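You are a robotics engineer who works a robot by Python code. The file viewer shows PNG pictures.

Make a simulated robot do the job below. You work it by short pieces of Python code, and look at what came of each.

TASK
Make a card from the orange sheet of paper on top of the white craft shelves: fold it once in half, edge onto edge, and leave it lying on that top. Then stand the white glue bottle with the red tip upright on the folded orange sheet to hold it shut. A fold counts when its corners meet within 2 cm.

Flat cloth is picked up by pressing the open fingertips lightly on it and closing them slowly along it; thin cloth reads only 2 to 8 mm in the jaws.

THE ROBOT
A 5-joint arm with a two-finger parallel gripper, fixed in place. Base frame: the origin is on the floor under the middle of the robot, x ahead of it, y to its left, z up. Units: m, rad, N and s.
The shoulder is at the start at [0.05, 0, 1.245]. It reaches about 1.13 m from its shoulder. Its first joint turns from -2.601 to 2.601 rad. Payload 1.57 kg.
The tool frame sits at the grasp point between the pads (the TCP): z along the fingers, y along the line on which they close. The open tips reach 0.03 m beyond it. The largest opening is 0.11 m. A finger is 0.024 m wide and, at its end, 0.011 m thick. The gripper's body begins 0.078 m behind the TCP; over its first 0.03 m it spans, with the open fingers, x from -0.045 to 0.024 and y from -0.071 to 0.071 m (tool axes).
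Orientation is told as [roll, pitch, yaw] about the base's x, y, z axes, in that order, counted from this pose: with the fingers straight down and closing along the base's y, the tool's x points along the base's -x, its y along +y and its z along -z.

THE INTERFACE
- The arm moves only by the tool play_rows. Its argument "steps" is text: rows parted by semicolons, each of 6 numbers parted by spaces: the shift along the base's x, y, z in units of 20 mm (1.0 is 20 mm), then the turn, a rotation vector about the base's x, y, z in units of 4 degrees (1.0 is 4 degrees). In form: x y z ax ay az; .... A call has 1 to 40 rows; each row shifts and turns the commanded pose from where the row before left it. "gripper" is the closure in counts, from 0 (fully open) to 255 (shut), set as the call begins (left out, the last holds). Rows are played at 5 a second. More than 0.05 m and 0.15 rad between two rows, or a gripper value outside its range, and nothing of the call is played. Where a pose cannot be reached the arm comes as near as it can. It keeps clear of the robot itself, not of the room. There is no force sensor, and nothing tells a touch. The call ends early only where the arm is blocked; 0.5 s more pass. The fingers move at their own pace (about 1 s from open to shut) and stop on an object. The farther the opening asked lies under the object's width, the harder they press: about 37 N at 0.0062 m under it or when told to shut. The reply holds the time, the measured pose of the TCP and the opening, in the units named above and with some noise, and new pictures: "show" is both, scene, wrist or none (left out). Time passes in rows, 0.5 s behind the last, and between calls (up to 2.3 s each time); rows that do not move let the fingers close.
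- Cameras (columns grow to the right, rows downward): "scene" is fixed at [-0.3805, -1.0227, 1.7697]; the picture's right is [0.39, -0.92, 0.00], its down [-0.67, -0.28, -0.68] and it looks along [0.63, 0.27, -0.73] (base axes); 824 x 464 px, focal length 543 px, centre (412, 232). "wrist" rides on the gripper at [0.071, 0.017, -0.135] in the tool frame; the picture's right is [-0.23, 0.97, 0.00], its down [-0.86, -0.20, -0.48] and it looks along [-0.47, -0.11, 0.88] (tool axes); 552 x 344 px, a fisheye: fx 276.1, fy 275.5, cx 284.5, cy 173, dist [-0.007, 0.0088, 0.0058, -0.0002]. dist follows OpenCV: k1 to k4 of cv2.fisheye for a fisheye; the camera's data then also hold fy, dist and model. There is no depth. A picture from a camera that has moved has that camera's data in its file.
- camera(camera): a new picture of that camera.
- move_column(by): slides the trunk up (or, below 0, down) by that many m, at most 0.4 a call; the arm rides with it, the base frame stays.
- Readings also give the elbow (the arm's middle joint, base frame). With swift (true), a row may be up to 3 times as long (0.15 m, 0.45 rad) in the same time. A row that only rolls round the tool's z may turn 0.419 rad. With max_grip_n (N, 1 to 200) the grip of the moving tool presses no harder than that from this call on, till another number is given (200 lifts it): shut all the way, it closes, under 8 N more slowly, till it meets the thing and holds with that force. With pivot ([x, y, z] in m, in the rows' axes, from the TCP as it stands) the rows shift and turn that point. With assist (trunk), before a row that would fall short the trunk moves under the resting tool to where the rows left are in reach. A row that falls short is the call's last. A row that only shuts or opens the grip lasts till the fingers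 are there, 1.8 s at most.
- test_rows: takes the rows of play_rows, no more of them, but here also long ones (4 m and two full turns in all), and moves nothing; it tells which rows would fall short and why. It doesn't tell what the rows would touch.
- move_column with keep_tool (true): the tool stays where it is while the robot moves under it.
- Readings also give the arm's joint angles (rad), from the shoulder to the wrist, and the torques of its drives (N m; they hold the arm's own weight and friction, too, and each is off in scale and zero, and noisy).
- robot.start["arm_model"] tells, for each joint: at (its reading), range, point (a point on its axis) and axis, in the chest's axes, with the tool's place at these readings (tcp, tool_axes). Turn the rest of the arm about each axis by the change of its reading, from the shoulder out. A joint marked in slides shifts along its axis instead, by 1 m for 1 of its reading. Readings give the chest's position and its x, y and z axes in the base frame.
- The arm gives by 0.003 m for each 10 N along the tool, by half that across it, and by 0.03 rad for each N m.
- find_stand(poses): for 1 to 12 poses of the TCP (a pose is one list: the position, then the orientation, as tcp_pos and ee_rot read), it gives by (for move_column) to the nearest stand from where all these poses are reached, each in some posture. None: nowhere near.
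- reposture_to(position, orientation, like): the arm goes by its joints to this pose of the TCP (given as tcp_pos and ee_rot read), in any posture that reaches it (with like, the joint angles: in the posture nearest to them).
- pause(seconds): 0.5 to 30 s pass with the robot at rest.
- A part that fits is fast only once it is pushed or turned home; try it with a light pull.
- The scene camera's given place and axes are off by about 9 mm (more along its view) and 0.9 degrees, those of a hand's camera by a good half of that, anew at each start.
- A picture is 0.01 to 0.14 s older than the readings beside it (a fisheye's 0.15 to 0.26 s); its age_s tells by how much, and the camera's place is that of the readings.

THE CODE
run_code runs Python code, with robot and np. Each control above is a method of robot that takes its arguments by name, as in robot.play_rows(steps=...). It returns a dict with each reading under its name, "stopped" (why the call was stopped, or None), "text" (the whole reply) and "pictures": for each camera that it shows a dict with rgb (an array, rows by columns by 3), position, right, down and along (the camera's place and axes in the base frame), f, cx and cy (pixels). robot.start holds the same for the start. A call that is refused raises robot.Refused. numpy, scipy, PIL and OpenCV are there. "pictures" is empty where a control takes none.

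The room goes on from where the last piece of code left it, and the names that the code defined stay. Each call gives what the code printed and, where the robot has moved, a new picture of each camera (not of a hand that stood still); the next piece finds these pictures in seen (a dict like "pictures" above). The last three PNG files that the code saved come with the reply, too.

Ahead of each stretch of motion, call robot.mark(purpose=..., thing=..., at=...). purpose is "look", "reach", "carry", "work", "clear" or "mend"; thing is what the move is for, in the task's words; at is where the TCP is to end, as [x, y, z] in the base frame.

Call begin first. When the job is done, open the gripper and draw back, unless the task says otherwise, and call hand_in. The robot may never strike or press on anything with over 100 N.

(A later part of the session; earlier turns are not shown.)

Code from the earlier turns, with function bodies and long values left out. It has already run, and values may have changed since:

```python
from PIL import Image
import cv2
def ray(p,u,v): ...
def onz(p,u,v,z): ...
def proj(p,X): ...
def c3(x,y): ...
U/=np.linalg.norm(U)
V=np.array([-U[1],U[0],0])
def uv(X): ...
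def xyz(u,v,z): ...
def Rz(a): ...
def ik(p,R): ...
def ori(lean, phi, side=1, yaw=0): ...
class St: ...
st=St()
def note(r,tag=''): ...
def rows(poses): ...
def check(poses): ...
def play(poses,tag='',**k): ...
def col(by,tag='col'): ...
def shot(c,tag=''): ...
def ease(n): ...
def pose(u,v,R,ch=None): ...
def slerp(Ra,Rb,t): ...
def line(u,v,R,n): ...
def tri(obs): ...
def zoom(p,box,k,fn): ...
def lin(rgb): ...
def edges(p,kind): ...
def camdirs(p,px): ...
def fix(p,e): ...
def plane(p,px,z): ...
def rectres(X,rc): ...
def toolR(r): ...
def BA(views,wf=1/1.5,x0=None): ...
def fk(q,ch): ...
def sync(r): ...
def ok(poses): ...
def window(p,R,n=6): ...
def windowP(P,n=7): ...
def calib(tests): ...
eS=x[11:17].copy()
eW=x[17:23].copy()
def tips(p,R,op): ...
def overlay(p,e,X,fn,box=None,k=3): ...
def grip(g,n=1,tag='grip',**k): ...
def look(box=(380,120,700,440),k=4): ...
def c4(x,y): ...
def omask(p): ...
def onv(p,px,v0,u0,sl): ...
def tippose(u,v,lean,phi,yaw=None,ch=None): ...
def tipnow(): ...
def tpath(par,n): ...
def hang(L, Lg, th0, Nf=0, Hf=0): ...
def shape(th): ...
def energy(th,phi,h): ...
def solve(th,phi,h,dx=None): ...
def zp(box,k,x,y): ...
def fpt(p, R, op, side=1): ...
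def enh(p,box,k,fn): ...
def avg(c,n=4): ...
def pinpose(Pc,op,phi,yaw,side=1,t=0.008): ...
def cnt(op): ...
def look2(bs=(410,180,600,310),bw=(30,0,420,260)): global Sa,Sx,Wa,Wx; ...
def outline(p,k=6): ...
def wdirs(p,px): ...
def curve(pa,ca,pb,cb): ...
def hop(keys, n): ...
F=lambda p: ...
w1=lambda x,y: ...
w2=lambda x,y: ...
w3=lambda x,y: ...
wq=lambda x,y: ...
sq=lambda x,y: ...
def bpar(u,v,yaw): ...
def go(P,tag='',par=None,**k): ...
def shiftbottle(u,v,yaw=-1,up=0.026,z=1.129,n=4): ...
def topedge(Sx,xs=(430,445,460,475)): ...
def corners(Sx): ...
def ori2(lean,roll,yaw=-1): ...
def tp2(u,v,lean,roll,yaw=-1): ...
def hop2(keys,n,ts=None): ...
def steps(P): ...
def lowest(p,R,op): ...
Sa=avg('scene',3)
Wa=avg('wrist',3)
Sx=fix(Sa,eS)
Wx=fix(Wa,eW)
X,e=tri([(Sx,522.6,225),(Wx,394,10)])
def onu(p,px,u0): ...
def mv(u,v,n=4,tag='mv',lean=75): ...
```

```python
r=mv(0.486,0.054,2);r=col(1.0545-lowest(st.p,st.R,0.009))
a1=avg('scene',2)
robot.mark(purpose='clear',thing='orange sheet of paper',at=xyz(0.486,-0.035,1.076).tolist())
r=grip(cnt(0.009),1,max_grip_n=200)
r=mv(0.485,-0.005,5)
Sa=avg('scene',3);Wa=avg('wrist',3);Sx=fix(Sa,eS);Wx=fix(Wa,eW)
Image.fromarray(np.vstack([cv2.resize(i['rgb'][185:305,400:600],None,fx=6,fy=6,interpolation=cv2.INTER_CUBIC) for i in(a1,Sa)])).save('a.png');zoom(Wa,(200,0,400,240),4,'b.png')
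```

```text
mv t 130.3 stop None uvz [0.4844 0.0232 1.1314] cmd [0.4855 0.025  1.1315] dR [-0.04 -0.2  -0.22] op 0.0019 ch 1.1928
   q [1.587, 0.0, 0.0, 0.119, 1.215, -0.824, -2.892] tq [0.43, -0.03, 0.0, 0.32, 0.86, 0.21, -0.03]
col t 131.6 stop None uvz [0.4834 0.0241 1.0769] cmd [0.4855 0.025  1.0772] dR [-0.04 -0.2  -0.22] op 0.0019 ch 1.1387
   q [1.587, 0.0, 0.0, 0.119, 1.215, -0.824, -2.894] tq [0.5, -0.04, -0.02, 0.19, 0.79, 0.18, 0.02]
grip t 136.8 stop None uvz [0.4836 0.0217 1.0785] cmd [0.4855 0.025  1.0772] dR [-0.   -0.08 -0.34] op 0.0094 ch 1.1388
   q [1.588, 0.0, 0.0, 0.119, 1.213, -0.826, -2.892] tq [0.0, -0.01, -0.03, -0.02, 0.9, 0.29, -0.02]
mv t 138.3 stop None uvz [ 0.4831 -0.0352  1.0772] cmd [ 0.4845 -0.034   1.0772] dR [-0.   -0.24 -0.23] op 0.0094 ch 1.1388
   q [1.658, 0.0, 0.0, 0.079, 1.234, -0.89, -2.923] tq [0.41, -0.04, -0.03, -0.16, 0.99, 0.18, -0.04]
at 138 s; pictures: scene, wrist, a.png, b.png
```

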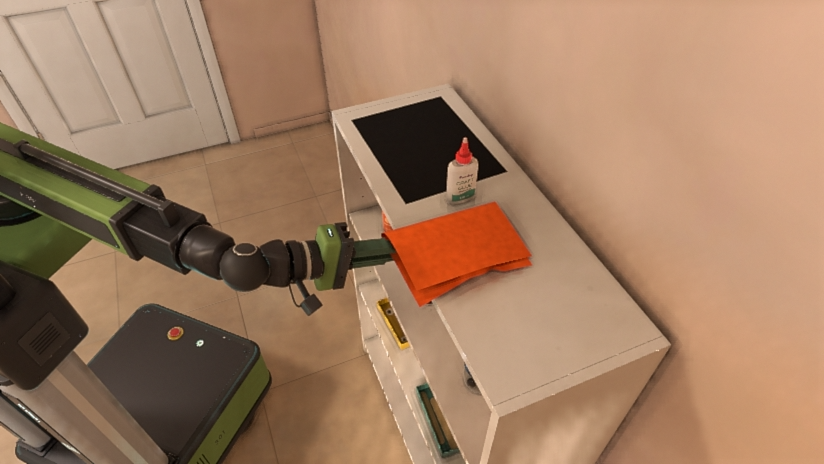

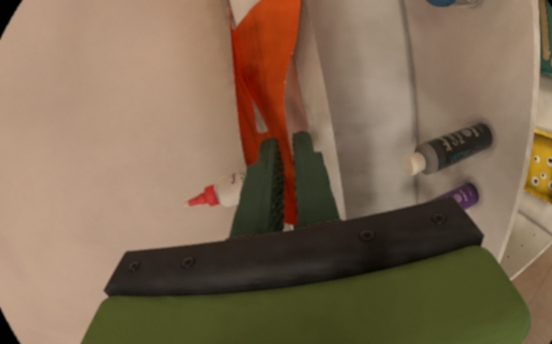

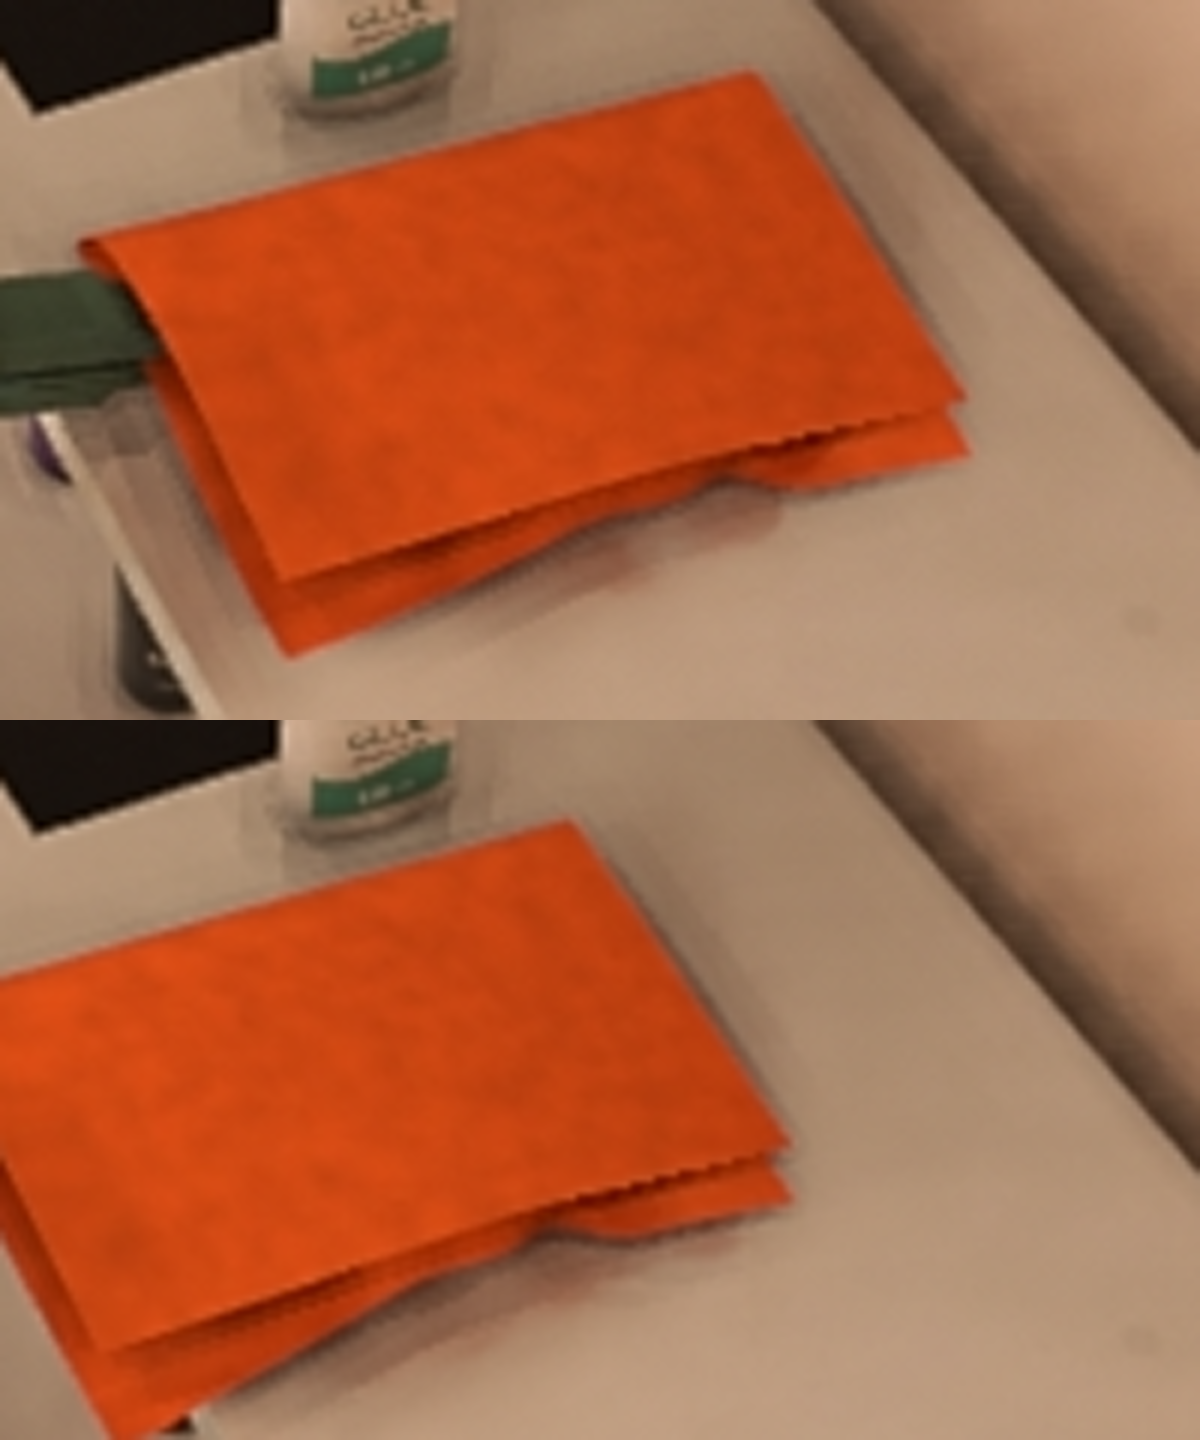

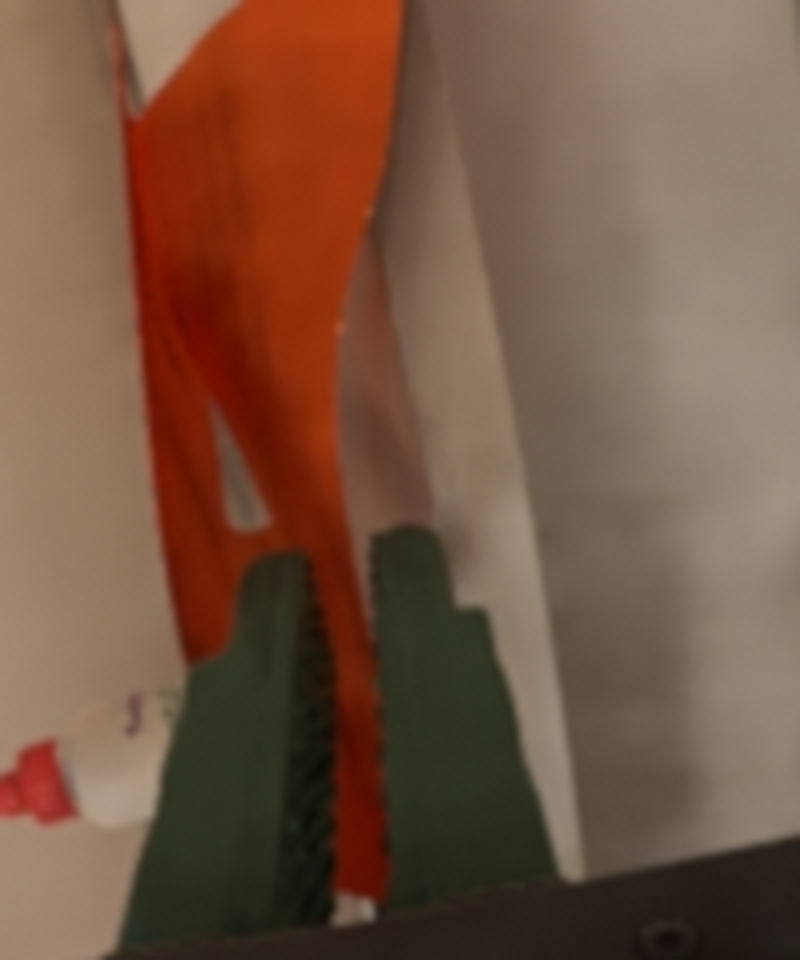

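```python
print('shelf edge',uv(plane(Wx,[zp((200,0),4,385,280),zp((200,0),4,432,520)],1.0495)[0]),'tips',tipnow(),uv(plane(Sx,[(447,325),(397,240)],1.0495)[0]))
robot.mark(purpose='mend',thing='orange sheet of paper',at=xyz(0.485,-0.085,1.053).tolist())
r=grip(cnt(0.013),1);r=col(-0.0225)
r=mv(0.485,-0.055,5)
Sa=avg('scene',3);Wa=avg('wrist',3);Sx=fix(Sa,eS);Wx=fix(Wa,eW)
zoom(Sa,(360,185,560,325),6,'a.png');zoom(Wa,(180,0,400,240),4,'b.png')
```

```text
shelf edge [[0.532  0.0029 1.0495]
 [0.4875 0.0074 1.0495]] tips [ 0.485  -0.005   1.0695] [[ 0.6414  0.0007  1.0495]
 [ 0.4439 -0.0028  1.0495]]
grip t 138.8 stop None uvz [ 0.4832 -0.0353  1.0771] cmd [ 0.4845 -0.034   1.0772] dR [ 0.04 -0.12 -0.17] op 0.013 ch 1.1388
   q [1.658, 0.0, 0.0, 0.079, 1.234, -0.892, -2.923] tq [0.27, -0.03, -0.01, 0.21, 0.96, 0.26, -0.02]
col t 140.2 stop None uvz [ 0.4822 -0.0355  1.0541] cmd [ 0.4845 -0.034   1.0547] dR [-0.04 -0.28 -0.23] op 0.013 ch 1.1146
   q [1.658, 0.0, 0.0, 0.079, 1.236, -0.89, -2.925] tq [0.13, 0.0, 0.02, -0.03, 1.06, 0.23, -0.05]
mv t 141.8 stop None uvz [ 0.4844 -0.0859  1.0543] cmd [ 0.4845 -0.084   1.0547] dR [-0.04 -0.28 -0.23] op 0.013 ch 1.1146
   q [1.726, 0.0, 0.0, 0.049, 1.251, -0.955, -2.951] tq [0.33, -0.02, 0.01, 0.29, 0.98, 0.17, 0.0]
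at 142 s; pictures: scene, wrist, a.png, b.png
```

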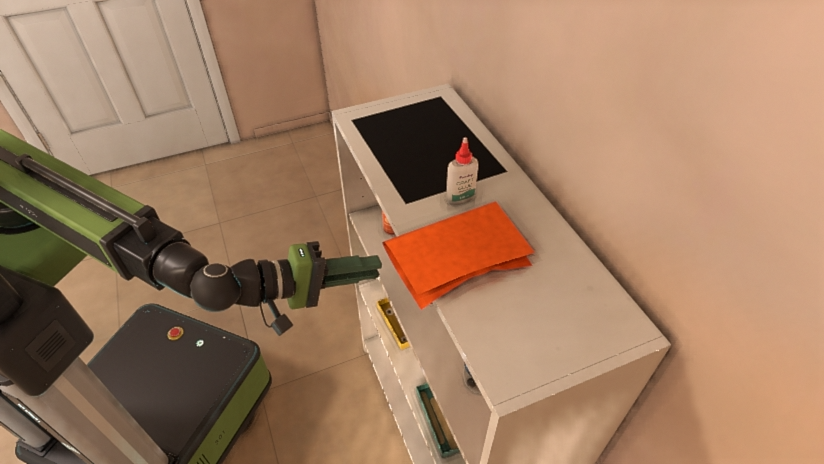

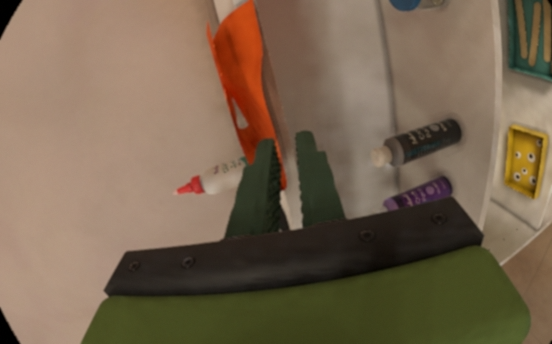

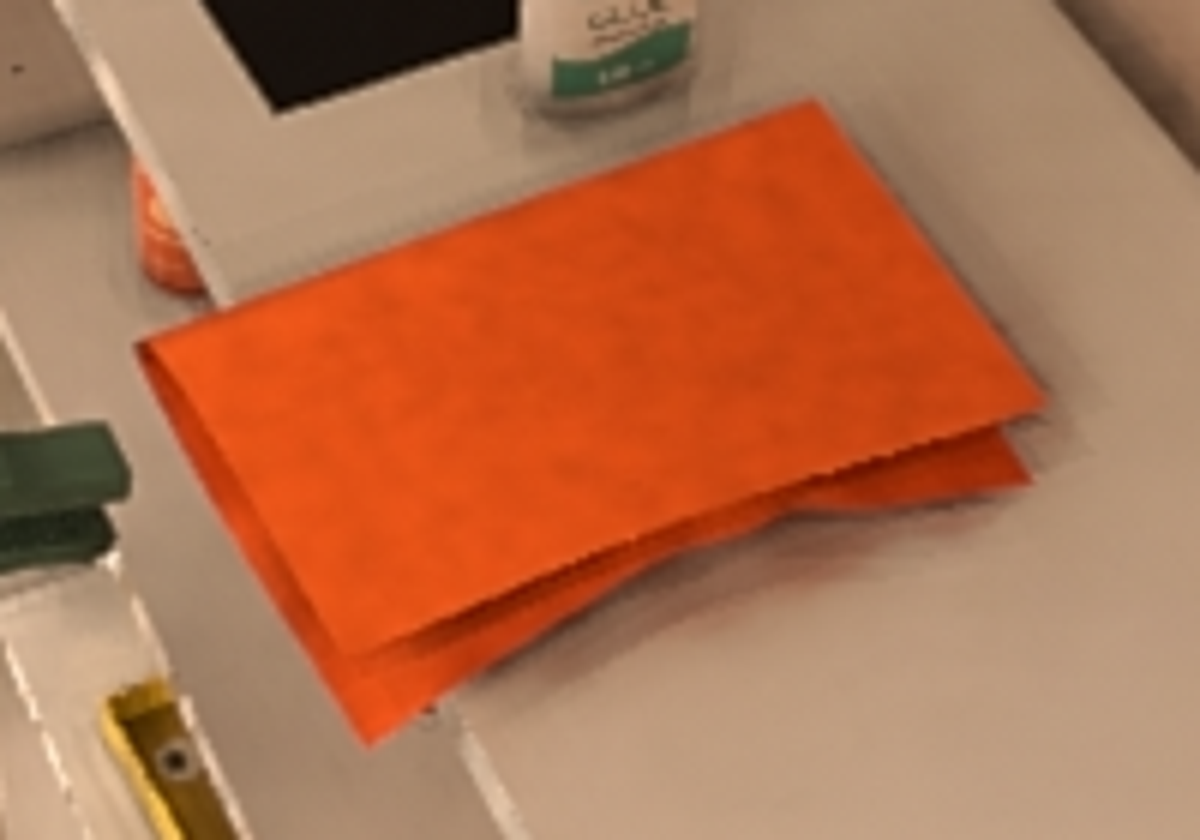

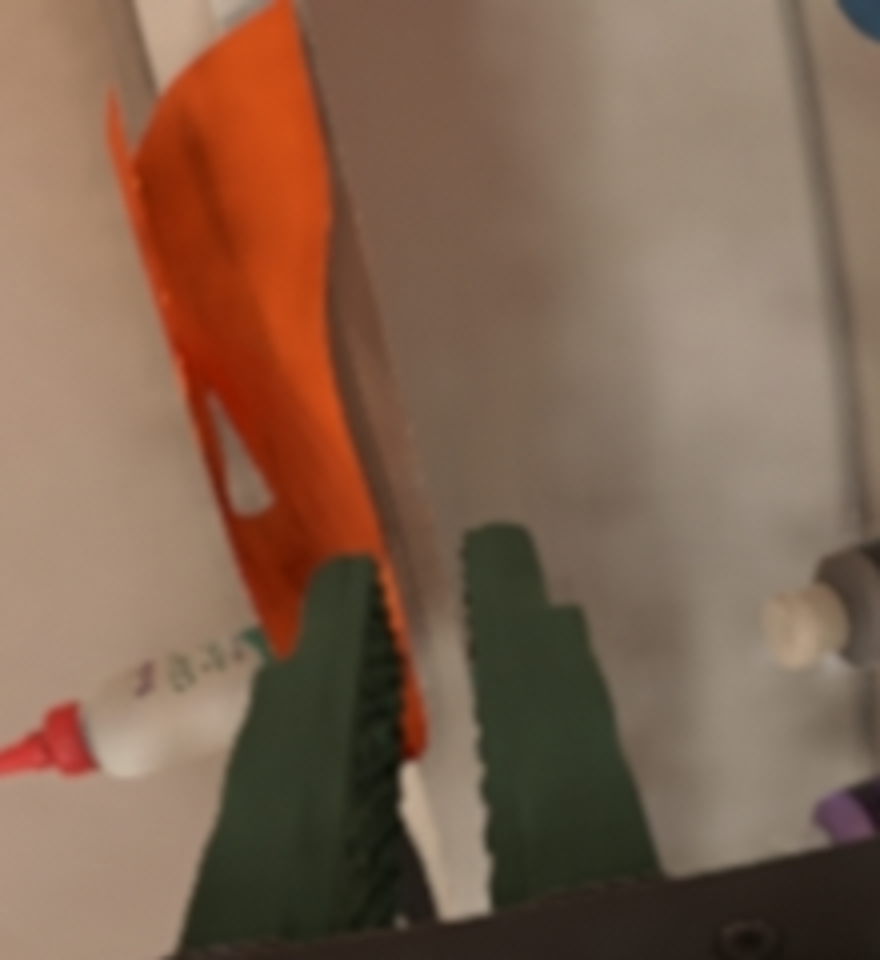

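```python
b=(360,185)
print('fold',uv(plane(Sx,[zp(b,6,135,345)],1.055)[0]),uv(plane(Sx,[zp(b,6,820,98)],1.068)[0]),'A,B',uv(plane(Sx,[zp(b,6,370,748),zp(b,6,1033,483)],1.05)[0]))
robot.mark(purpose='mend',thing='orange sheet of paper',at=xyz(0.518,0.013,1.083).tolist())
r=col(1.0535+0.268-st.ch)
key=(0.518,-0.064,0,0,-1)
P=hop2([(0.505,-0.075,35,-40,-1),key],22);check(P);print(steps(P))
st.par2=np.array(key,float);key2=(0.518,0.013,0,0,-1);P2=hop2([key2],9)
r=go(P,'upright',gripper=cnt(0.06))
print(uv(tips(np.array(r['tcp_pos']),toolR(r),0.06))[[0,1,4,5]])
```

```text
fold [[ 0.4427 -0.0307  1.055 ]] [[0.4425 0.1986 1.068 ]] A,B [[ 0.5985 -0.0242  1.05  ]
 [ 0.5905  0.1868  1.05  ]]
col t 144.5 stop None uvz [ 0.4839 -0.0857  1.2583] cmd [ 0.4845 -0.084   1.2599] dR [ 0.16  0.08 -0.22] op 0.013 ch 1.3206
   q [1.726, 0.0, 0.0, 0.049, 1.243, -0.956, -2.948] tq [-0.43, -0.01, 0.01, -0.05, 1.0, 0.31, -0.02]
q min [ 1.4875  0.0517 -0.     -1.5708 -2.9376  1.3215] max [ 1.7261  0.2487  1.2401 -0.9606 -0.6956  1.3215]
every row is in reach
(np.float64(0.016907064937363218), 0.14774342990295733)
upright t 149.3 stop None uvz [ 0.5186 -0.0661  1.0836] cmd [ 0.518  -0.064   1.0835] dR [ 0.12 -0.12 -0.01] op 0.0602 ch 1.3211
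   q [1.489, 0.0, 0.0, 0.248, 0.003, -1.573, -0.698] tq [-0.39, -0.03, 0.01, -0.15, -0.07, -0.1, 0.03]
[[ 0.4773 -0.0774  1.0537]
 [ 0.4778 -0.0534  1.0537]
 [ 0.5593 -0.0788  1.0535]
 [ 0.5598 -0.0549  1.0535]]
at 149 s; pictures: scene, wrist
```

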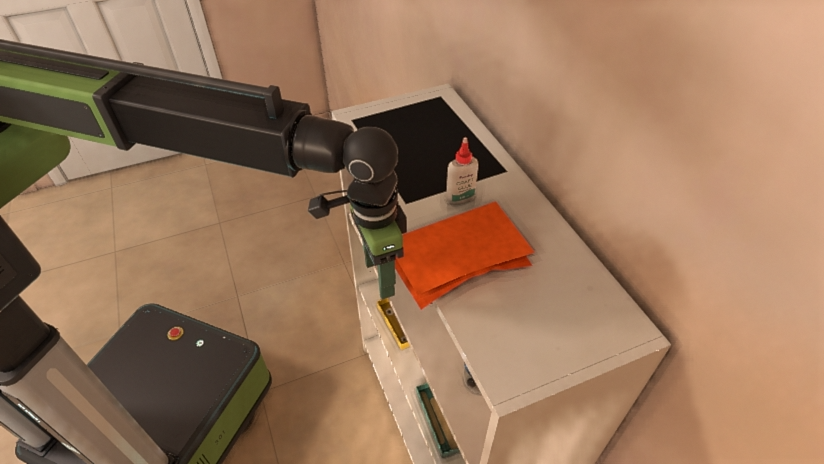

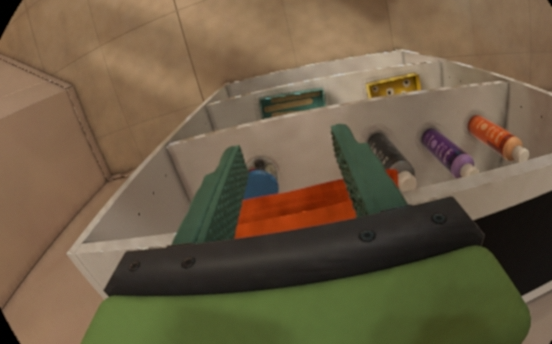

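```python
key2=(0.519,0.016,0,0,-1);P2=hop2([key2],10);assert ok(P2)
r=go(P2,'push');st.par2=np.array(key2,float)
Sa=avg('scene',3);Wa=avg('wrist',3);Sx=fix(Sa,eS);Wx=fix(Wa,eW)
zoom(Sa,(400,170,600,310),6,'a.png')
```

```text
push t 151.9 stop None uvz [0.5174 0.0144 1.0842] cmd [0.519  0.016  1.0835] dR [ 0.2  -0.2  -0.01] op 0.0602 ch 1.3211
   q [1.426, 0.0, 0.0, 0.311, 0.003, -1.574, -0.635] tq [-0.41, -0.04, 0.01, 0.27, 0.01, 0.03, 0.04]
at 152 s; pictures: scene, wrist, a.png
```

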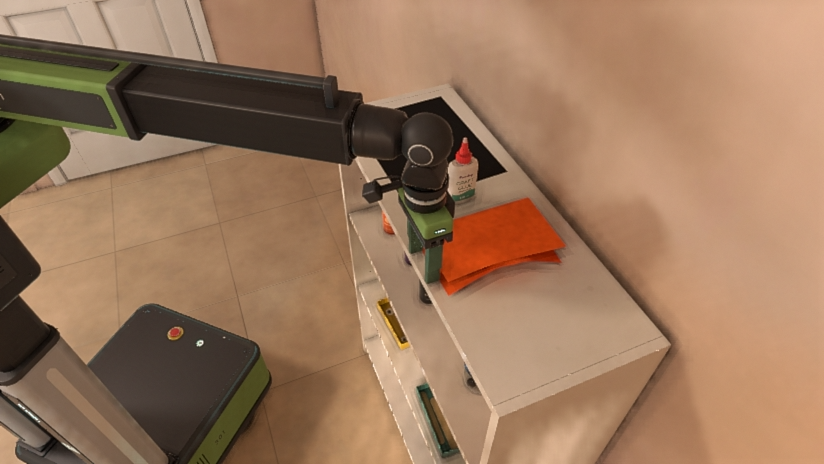

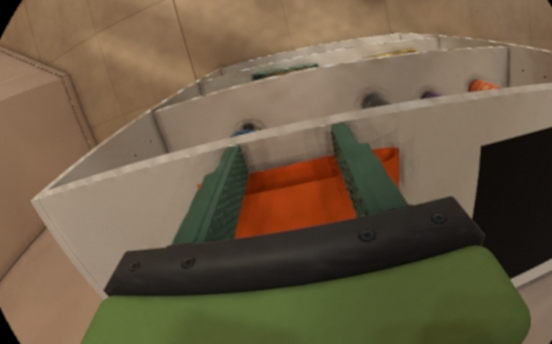

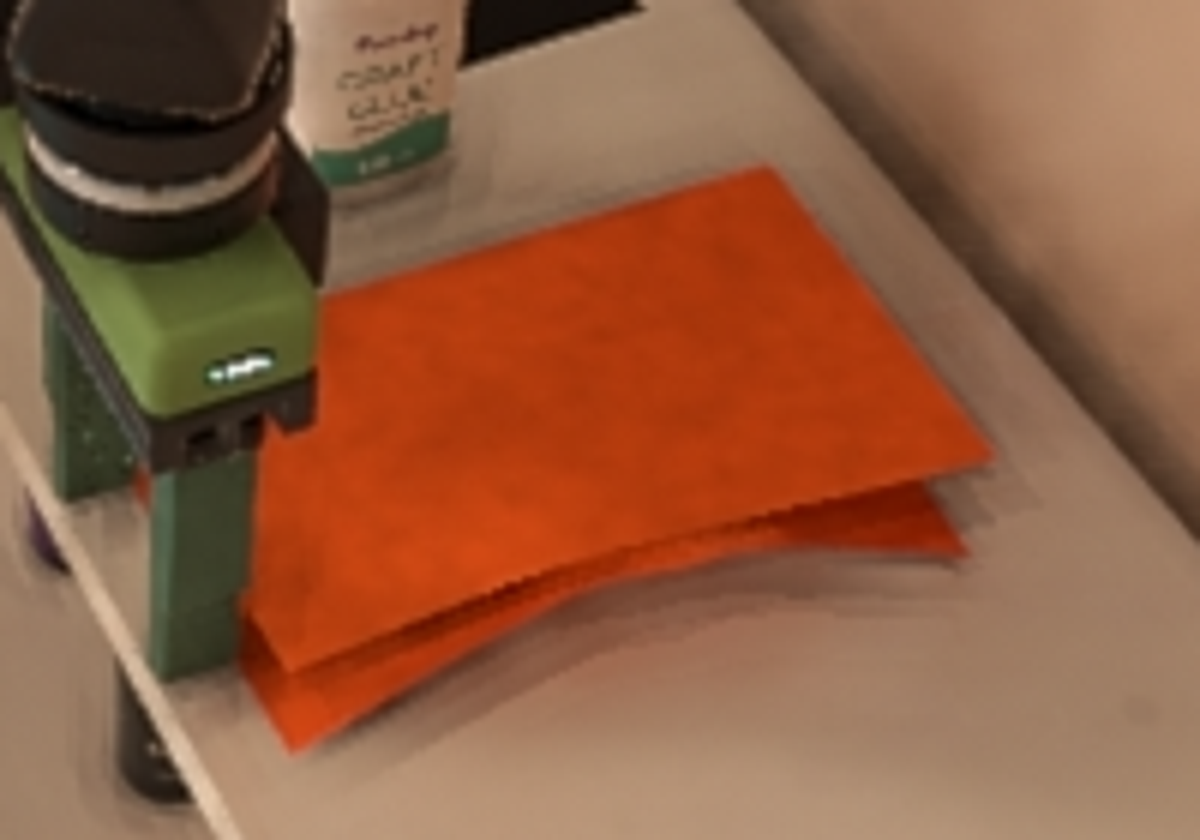

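```python
LB=30
def bkey(u,v,yaw=-1):
    R=ori2(LB,0,yaw);g=xyz(u,v,0)-0.007*(Rz(np.radians(yaw))@V);t=uv(g+0.03*R[:,2])[0];return (t[0],t[1],LB,0,yaw)
robot.mark(purpose='reach',thing='white glue bottle with the red tip',at=xyz(0.394,0.143,1.127).tolist())
key=(0.394,0.075,LB,0,-1)
P=hop2([(0.50,-0.002,5,0,-1),(0.405,0.006,24,0,-1),key],16,[0,0.2,0.65,1]);assert ok(P);print(steps(P))
r=go(P,'tobottle');st.par2=np.array(key,float)
r=col(1.127-st.p[2])
Sa=avg('scene',3);Wa=avg('wrist',3);Sx=fix(Sa,eS);Wx=fix(Wa,eW)
th=np.linspace(0,2*np.pi,24);X=np.array([xyz(0.3935+0.015*np.cos(t),0.150+0.027*np.sin(t),z) for t in th for z in(1.051,)]+[xyz(0.3935,0.150,z) for z in(1.15,1.17,1.1923)])
overlay(Wa,eW,X,'b.png',(0,0,552,260),3);zoom(Sa,(400,170,600,310),6,'a.png')
```

```text
(np.float64(0.026239512767371572), 0.08292063956202349)
tobottle t 155.4 stop None uvz [0.3937 0.058  1.1152] cmd [0.3937 0.06   1.1154] dR [0.46 0.32 0.05] op 0.0602 ch 1.3208
   q [1.346, 0.0, 0.0, 0.176, 0.29, -1.14, -0.618] tq [-0.13, -0.04, -0.01, -0.3, 0.43, 0.55, 0.0]
col t 156.2 stop None uvz [0.3932 0.0599 1.1259] cmd [0.3937 0.06   1.127 ] dR [0.46 0.32 0.05] op 0.0602 ch 1.334
   q [1.346, 0.0, 0.0, 0.178, 0.291, -1.14, -0.618] tq [0.41, -0.05, -0.04, 0.22, 0.35, 0.46, 0.0]
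at 156 s; pictures: scene, wrist, b.png, a.png
```

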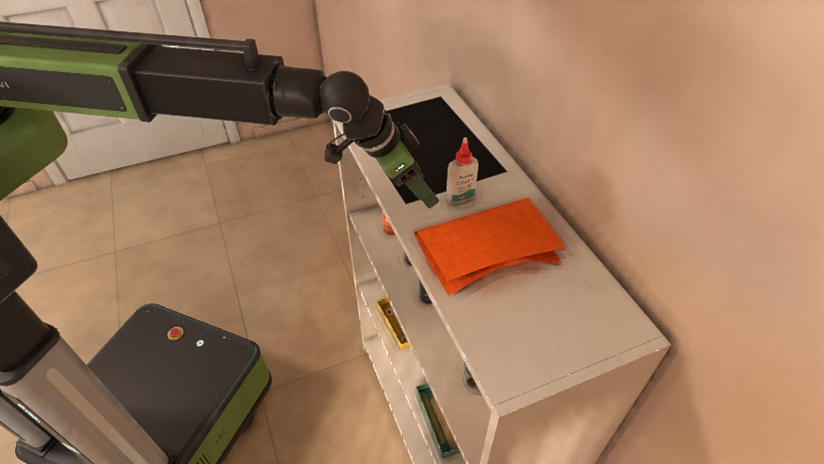

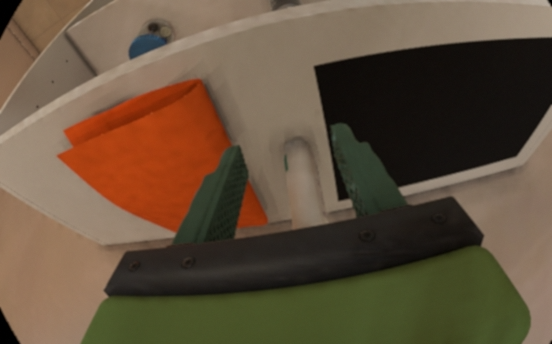

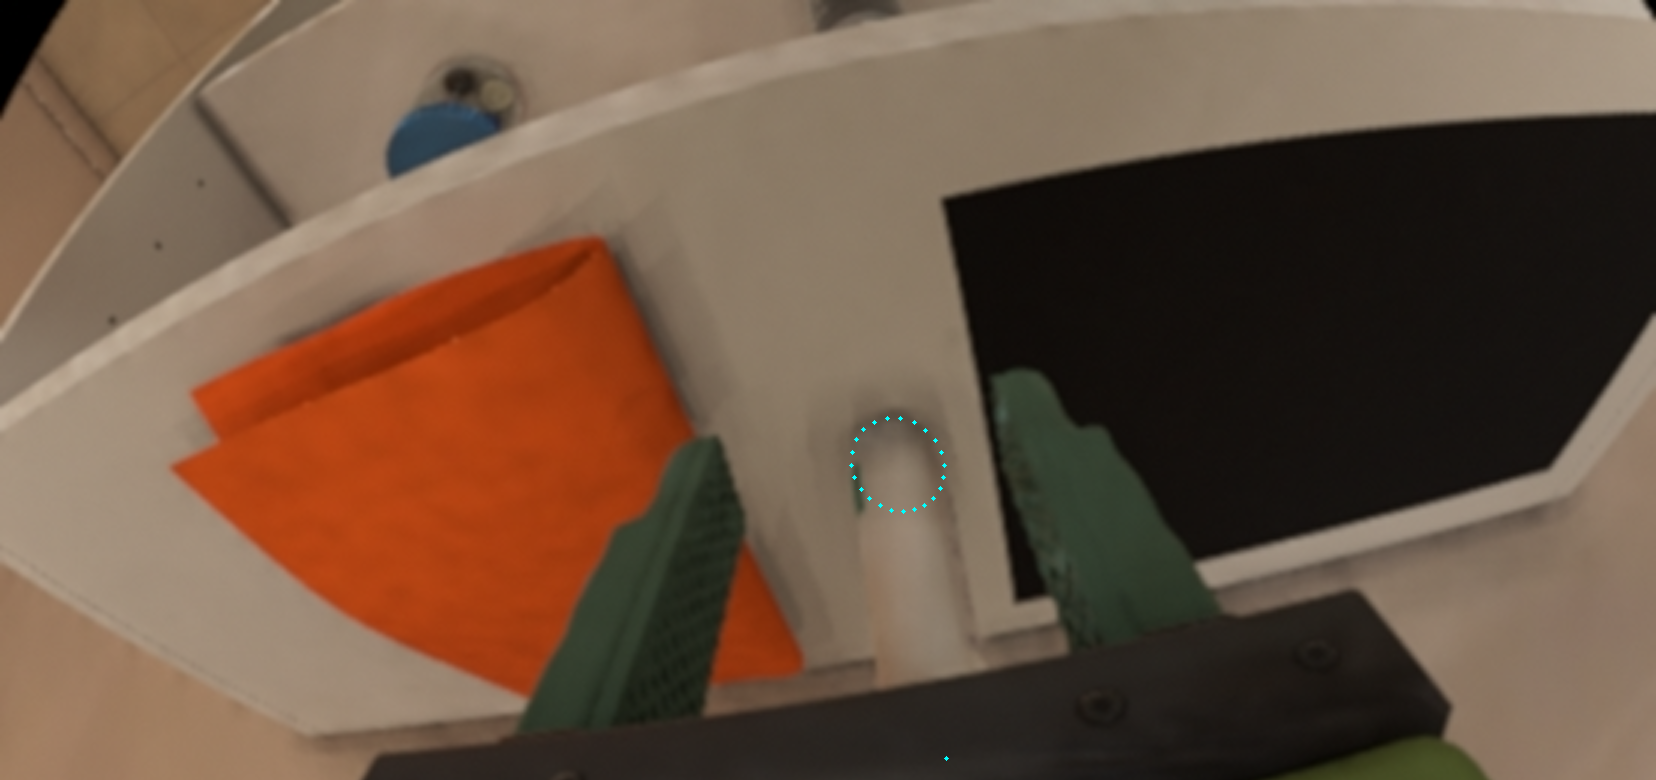

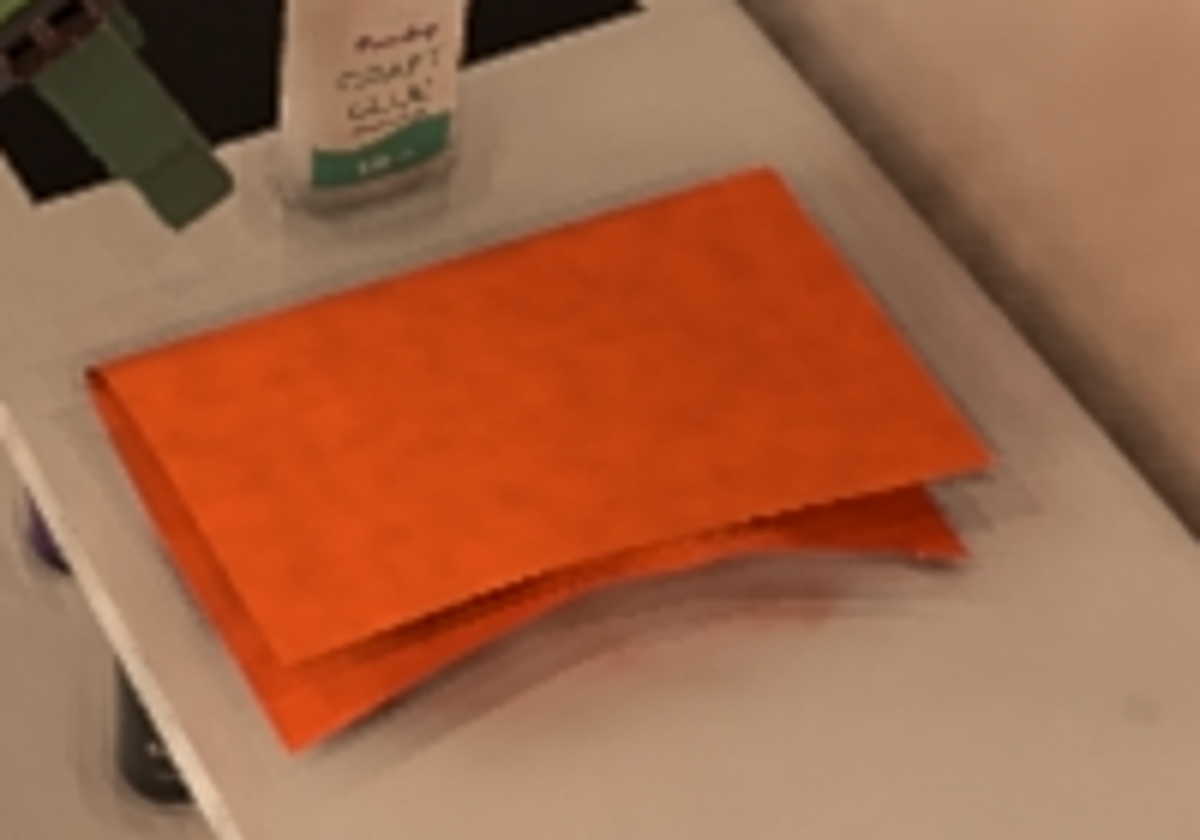

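```python
b=(400,170);bw=(0,0)
for nm,a,w in [('lowA',(295,755),(191,393)),('upD',(287,667),(170,467)),('fold',(86,372),(598,238))]:
    X,e=tri([(Sx,*zp(b,6,*a)),(Wx,*zp(bw,3,*w))]);print(nm,uv(X),np.round(e,4))
print('lowB',uv(plane(Sx,[zp(b,6,970,556)],1.05)[0]));print('upC',onv(Sx,[zp(b,6,995,460)],0.252,0.59,0))
print('low edge',onu(Sx,[zp(b,6,*q) for q in[(400,692),(500,638),(580,597),(680,570),(770,552),(870,548)]],0.598))
key=bkey(0.3935,0.150);P=hop2([key],8);assert ok(P)
r=go(P,'in');st.par2=np.array(key,float)
r=grip(255,1,max_grip_n=12)
```

```text
lowA [[0.5918 0.0279 1.0505]] [0.0001 0.0001]
upD [[0.5845 0.0276 1.0811]] [0. 0.]
fold [[0.4428 0.0301 1.0556]] [0.0009 0.0009]
lowB [[0.6054 0.2368 1.05  ]]
upC [[0.5892 0.252  1.0679]]
low edge [[0.598  0.0552 1.0718]
 [0.598  0.0848 1.0802]
 [0.598  0.1086 1.086 ]
 [0.598  0.1403 1.0821]
 [0.598  0.17   1.0755]
 [0.598  0.2057 1.0603]]
in t 158.2 stop None uvz [0.394  0.1411 1.1258] cmd [0.3934 0.143  1.127 ] dR [ 0.3  -0.33  0.08] op 0.0602 ch 1.3311
   q [1.29, 0.0, 0.0, 0.248, 0.274, -1.119, -0.559] tq [-0.32, -0.02, -0.01, -0.37, 0.27, 0.57, 0.04]
grip t 160.8 stop None uvz [0.3934 0.141  1.126 ] cmd [0.3934 0.143  1.127 ] dR [ 0.12 -0.16 -0.01] op 0.0286 ch 1.3311
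   q [1.288, 0.0, 0.0, 0.246, 0.272, -1.117, -0.559] tq [-0.13, -0.02, -0.02, 0.4, 0.43, 0.48, 0.02]
at 161 s; pictures: scene, wrist
```

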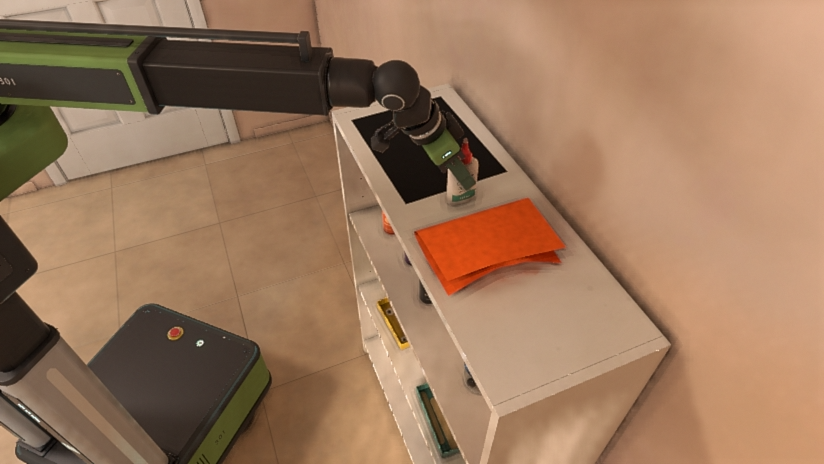

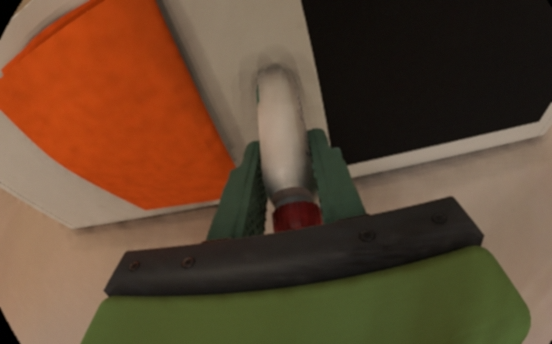

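```python
robot.mark(purpose='carry',thing='white glue bottle with the red tip',at=xyz(0.569,0.131,1.129).tolist())
r=col(0.05)
key=bkey(0.569,0.138,-3);P=hop2([key],11);check(P)
r=go(P,'carry');st.par2=np.array(key,float)
r=col(1.138-st.p[2])
def look3():
    global Sa,Wa,Sx,Wx
    Sa=avg('scene',3);Wa=avg('wrist',2);Sx=fix(Sa,eS);Wx=fix(Wa,eW);zoom(Sa,(400,180,600,310),6,'a.png')
look3()
```

```text
col t 161.9 stop None uvz [0.3947 0.1431 1.1765] cmd [0.3934 0.143  1.177 ] dR [ 0.23 -0.26  0.02] op 0.0286 ch 1.3827
   q [1.29, 0.0, 0.0, 0.248, 0.272, -1.119, -0.559] tq [-0.1, -0.04, -0.02, -0.19, 0.41, 0.64, 0.0]
q min [ 1.2904  0.2494  0.269  -1.1587 -0.7119  1.3831] max [ 1.4685  0.3355  0.3327 -1.116  -0.5605  1.3831]
every row is in reach
carry t 164.9 stop None uvz [0.5688 0.1276 1.1776] cmd [0.5686 0.131  1.177 ] dR [-0.03 -0.09 -0.16] op 0.0285 ch 1.383
   q [1.471, 0.0, 0.0, 0.335, 0.335, -1.159, -0.714] tq [-0.39, -0.03, -0.01, -0.2, 0.43, 0.62, 0.05]
col t 165.9 stop None uvz [0.5709 0.1284 1.1373] cmd [0.5686 0.131  1.138 ] dR [-0.03 -0.09 -0.16] op 0.0285 ch 1.3435
   q [1.471, 0.0, 0.0, 0.335, 0.335, -1.159, -0.714] tq [0.17, -0.04, -0.01, 0.12, 0.46, 0.47, 0.02]
at 166 s; pictures: scene, wrist, a.png
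```

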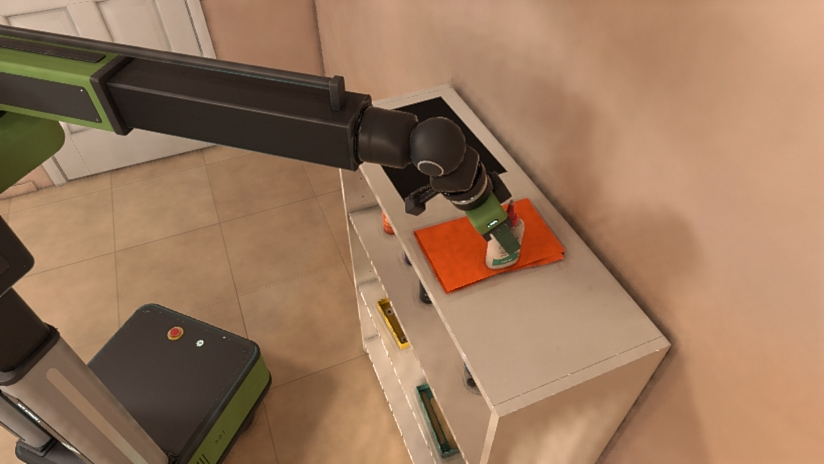

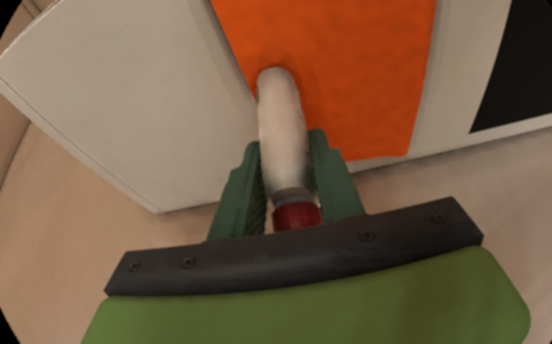

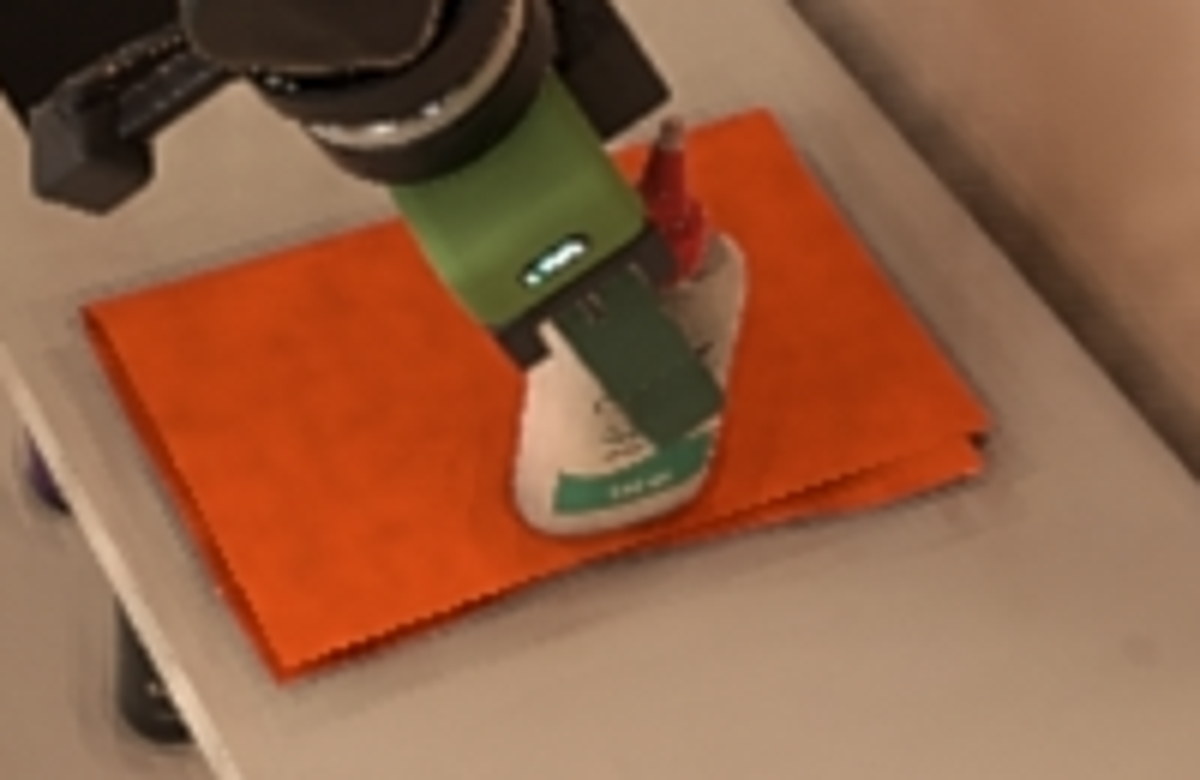

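```python
look3()
print(st.p, st.ch, st.par2)
import inspect
```

```text
[ 0.2181 -0.9389  1.138 ] 1.3441140461006964 [ 0.5694  0.146  30.      0.     -3.    ]
at 166 s; pictures: a.png
```

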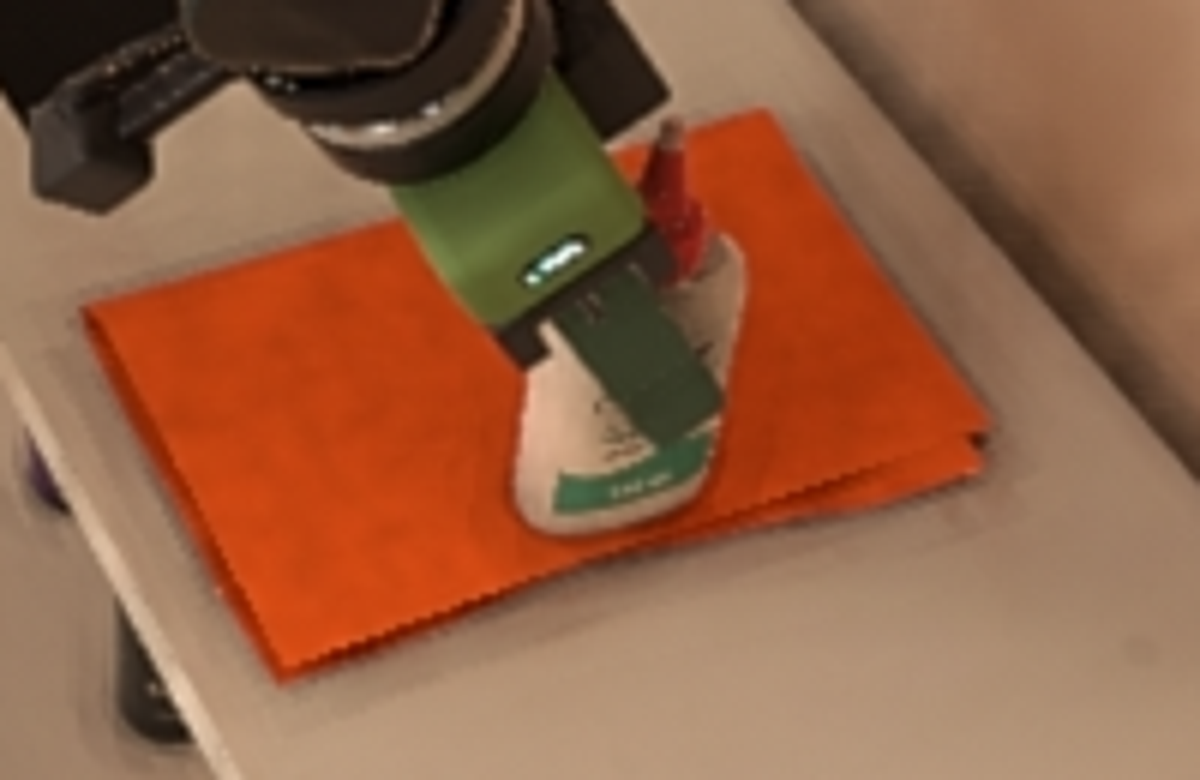

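```python
robot.mark(purpose="carry",thing="white glue bottle with the red tip",at=[float(st.p[0]),float(st.p[1]),1.130])
r=col(-0.005)
print(r['text'])
look3()
zoom(Wa,(0,0,552,344),2,'b.png')
```

```text
col t 166.8 stop None uvz [0.5692 0.1287 1.1334] cmd [0.5686 0.131  1.133 ] dR [-0.03 -0.09 -0.16] op 0.0285 ch 1.3393
   q [1.471, 0.0, 0.0, 0.335, 0.335, -1.159, -0.714] tq [0.35, 0.0, 0.0, 0.18, 0.52, 0.4, -0.03]
clock: 166.8
tcp_pos: [0.216, -0.9377, 1.1334]
ee_rot: [0.001, -0.525, -0.83]
opening: 0.0285
joint angles: [1.471, 0.0, 0.0, 0.335, 0.335, -1.159, -0.714]
joint torques: [0.35, 0.0, 0.0, 0.18, 0.52, 0.4, -0.03]
elbow: [0.1264, -0.7504, 1.3379]
trunk travel left (down, up): [-0.834, 0.136]
chest position: [-0.001, -0.0009, 1.3393]
chest axes: [[1.0, 0.0, 0.0002], [0.0, 1.0, 0.0001], [-0.0002, -0.0001, 1.0]]
at 167 s; pictures: scene, wrist, a.png, b.png
```

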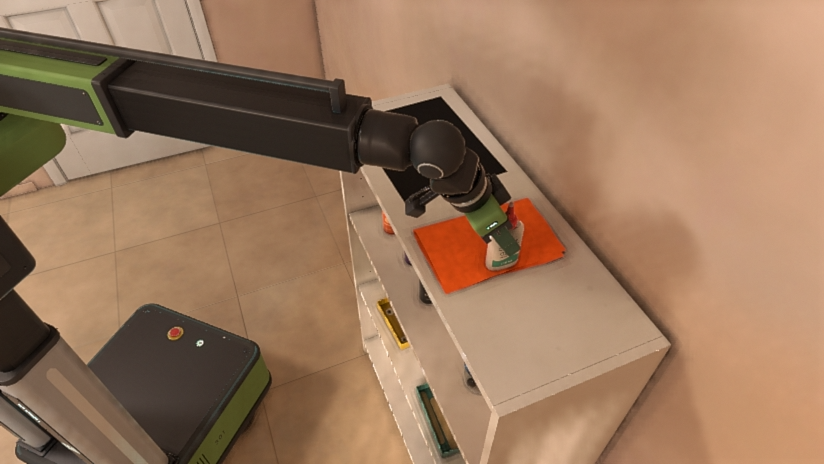

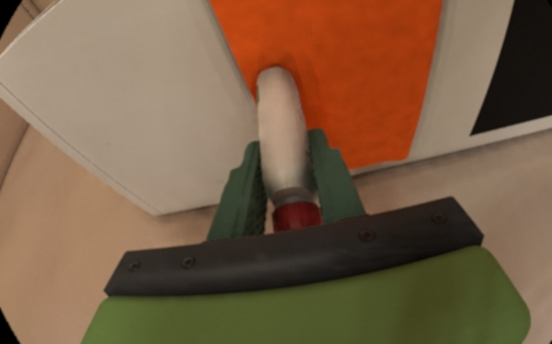

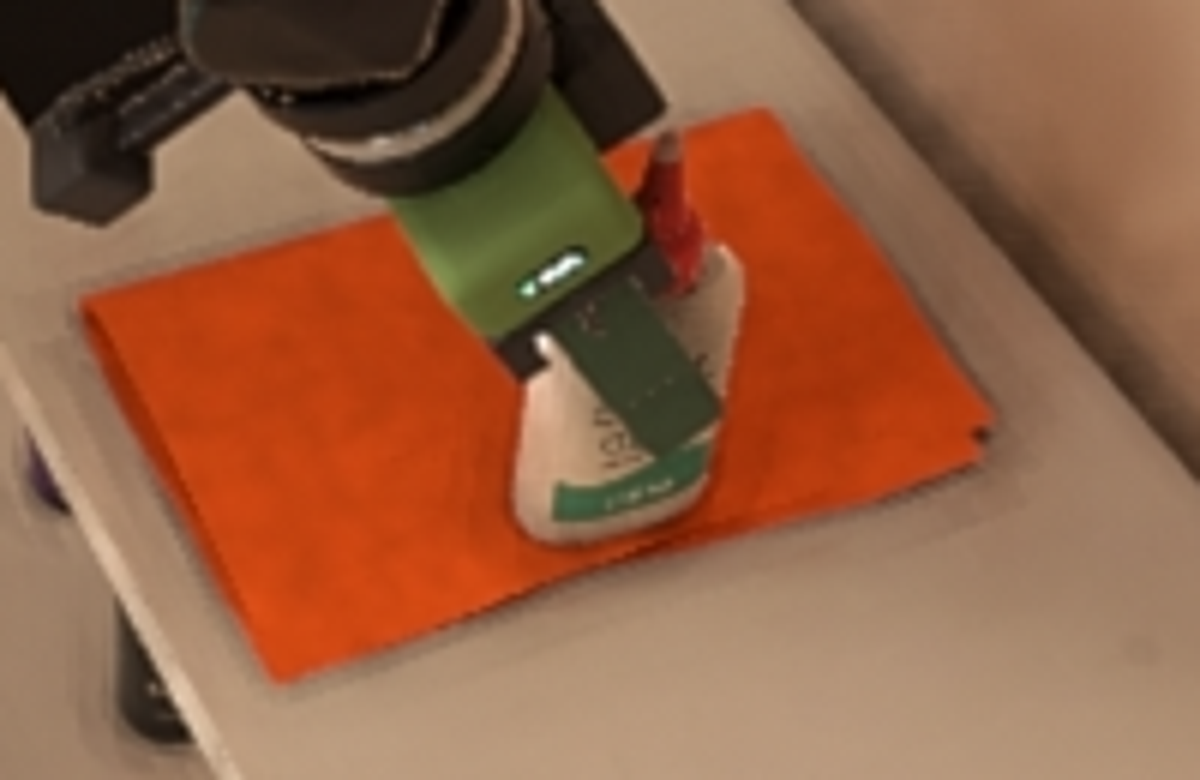

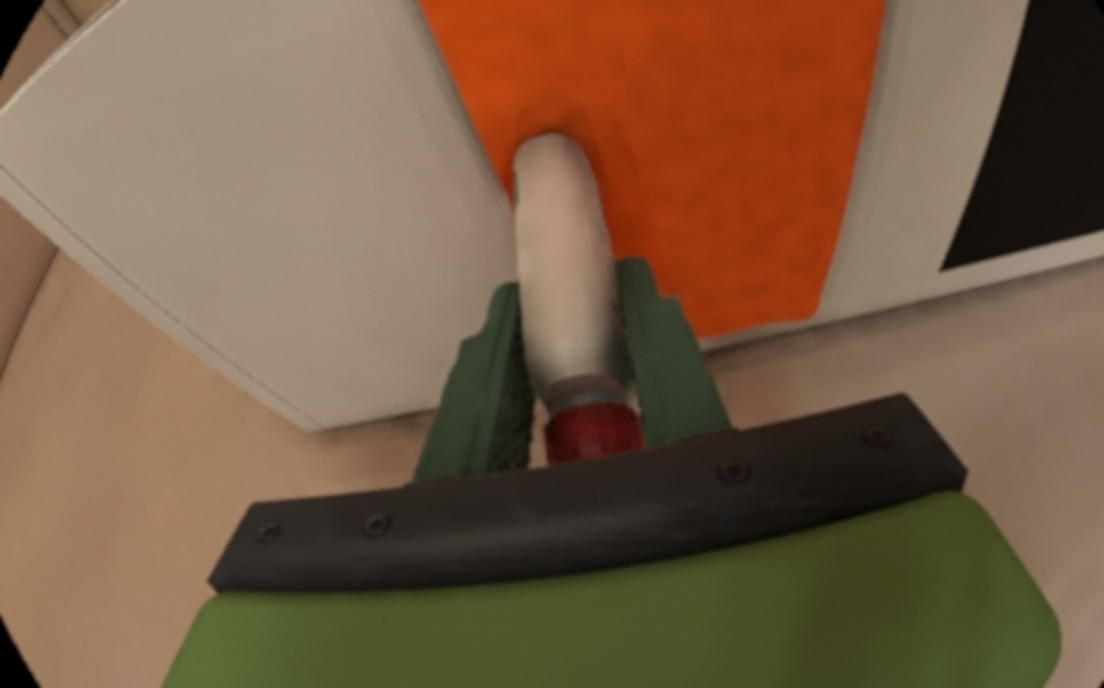

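```python
r=col(-0.004)
look3()
zoom(Sa,(530,225,590,275),16,'b.png')
zoom(Sa,(420,255,480,305),16,'c.png')
```

```text
col t 167.8 stop None uvz [0.5698 0.129  1.1286] cmd [0.5686 0.131  1.129 ] dR [ 0.47 -0.04 -0.04] op 0.0285 ch 1.3358
   q [1.471, 0.0, 0.0, 0.337, 0.335, -1.164, -0.712] tq [-0.39, -0.02, -0.02, -0.55, 0.29, 0.36, 0.04]
at 168 s; pictures: scene, wrist, a.png, b.png, c.png
```

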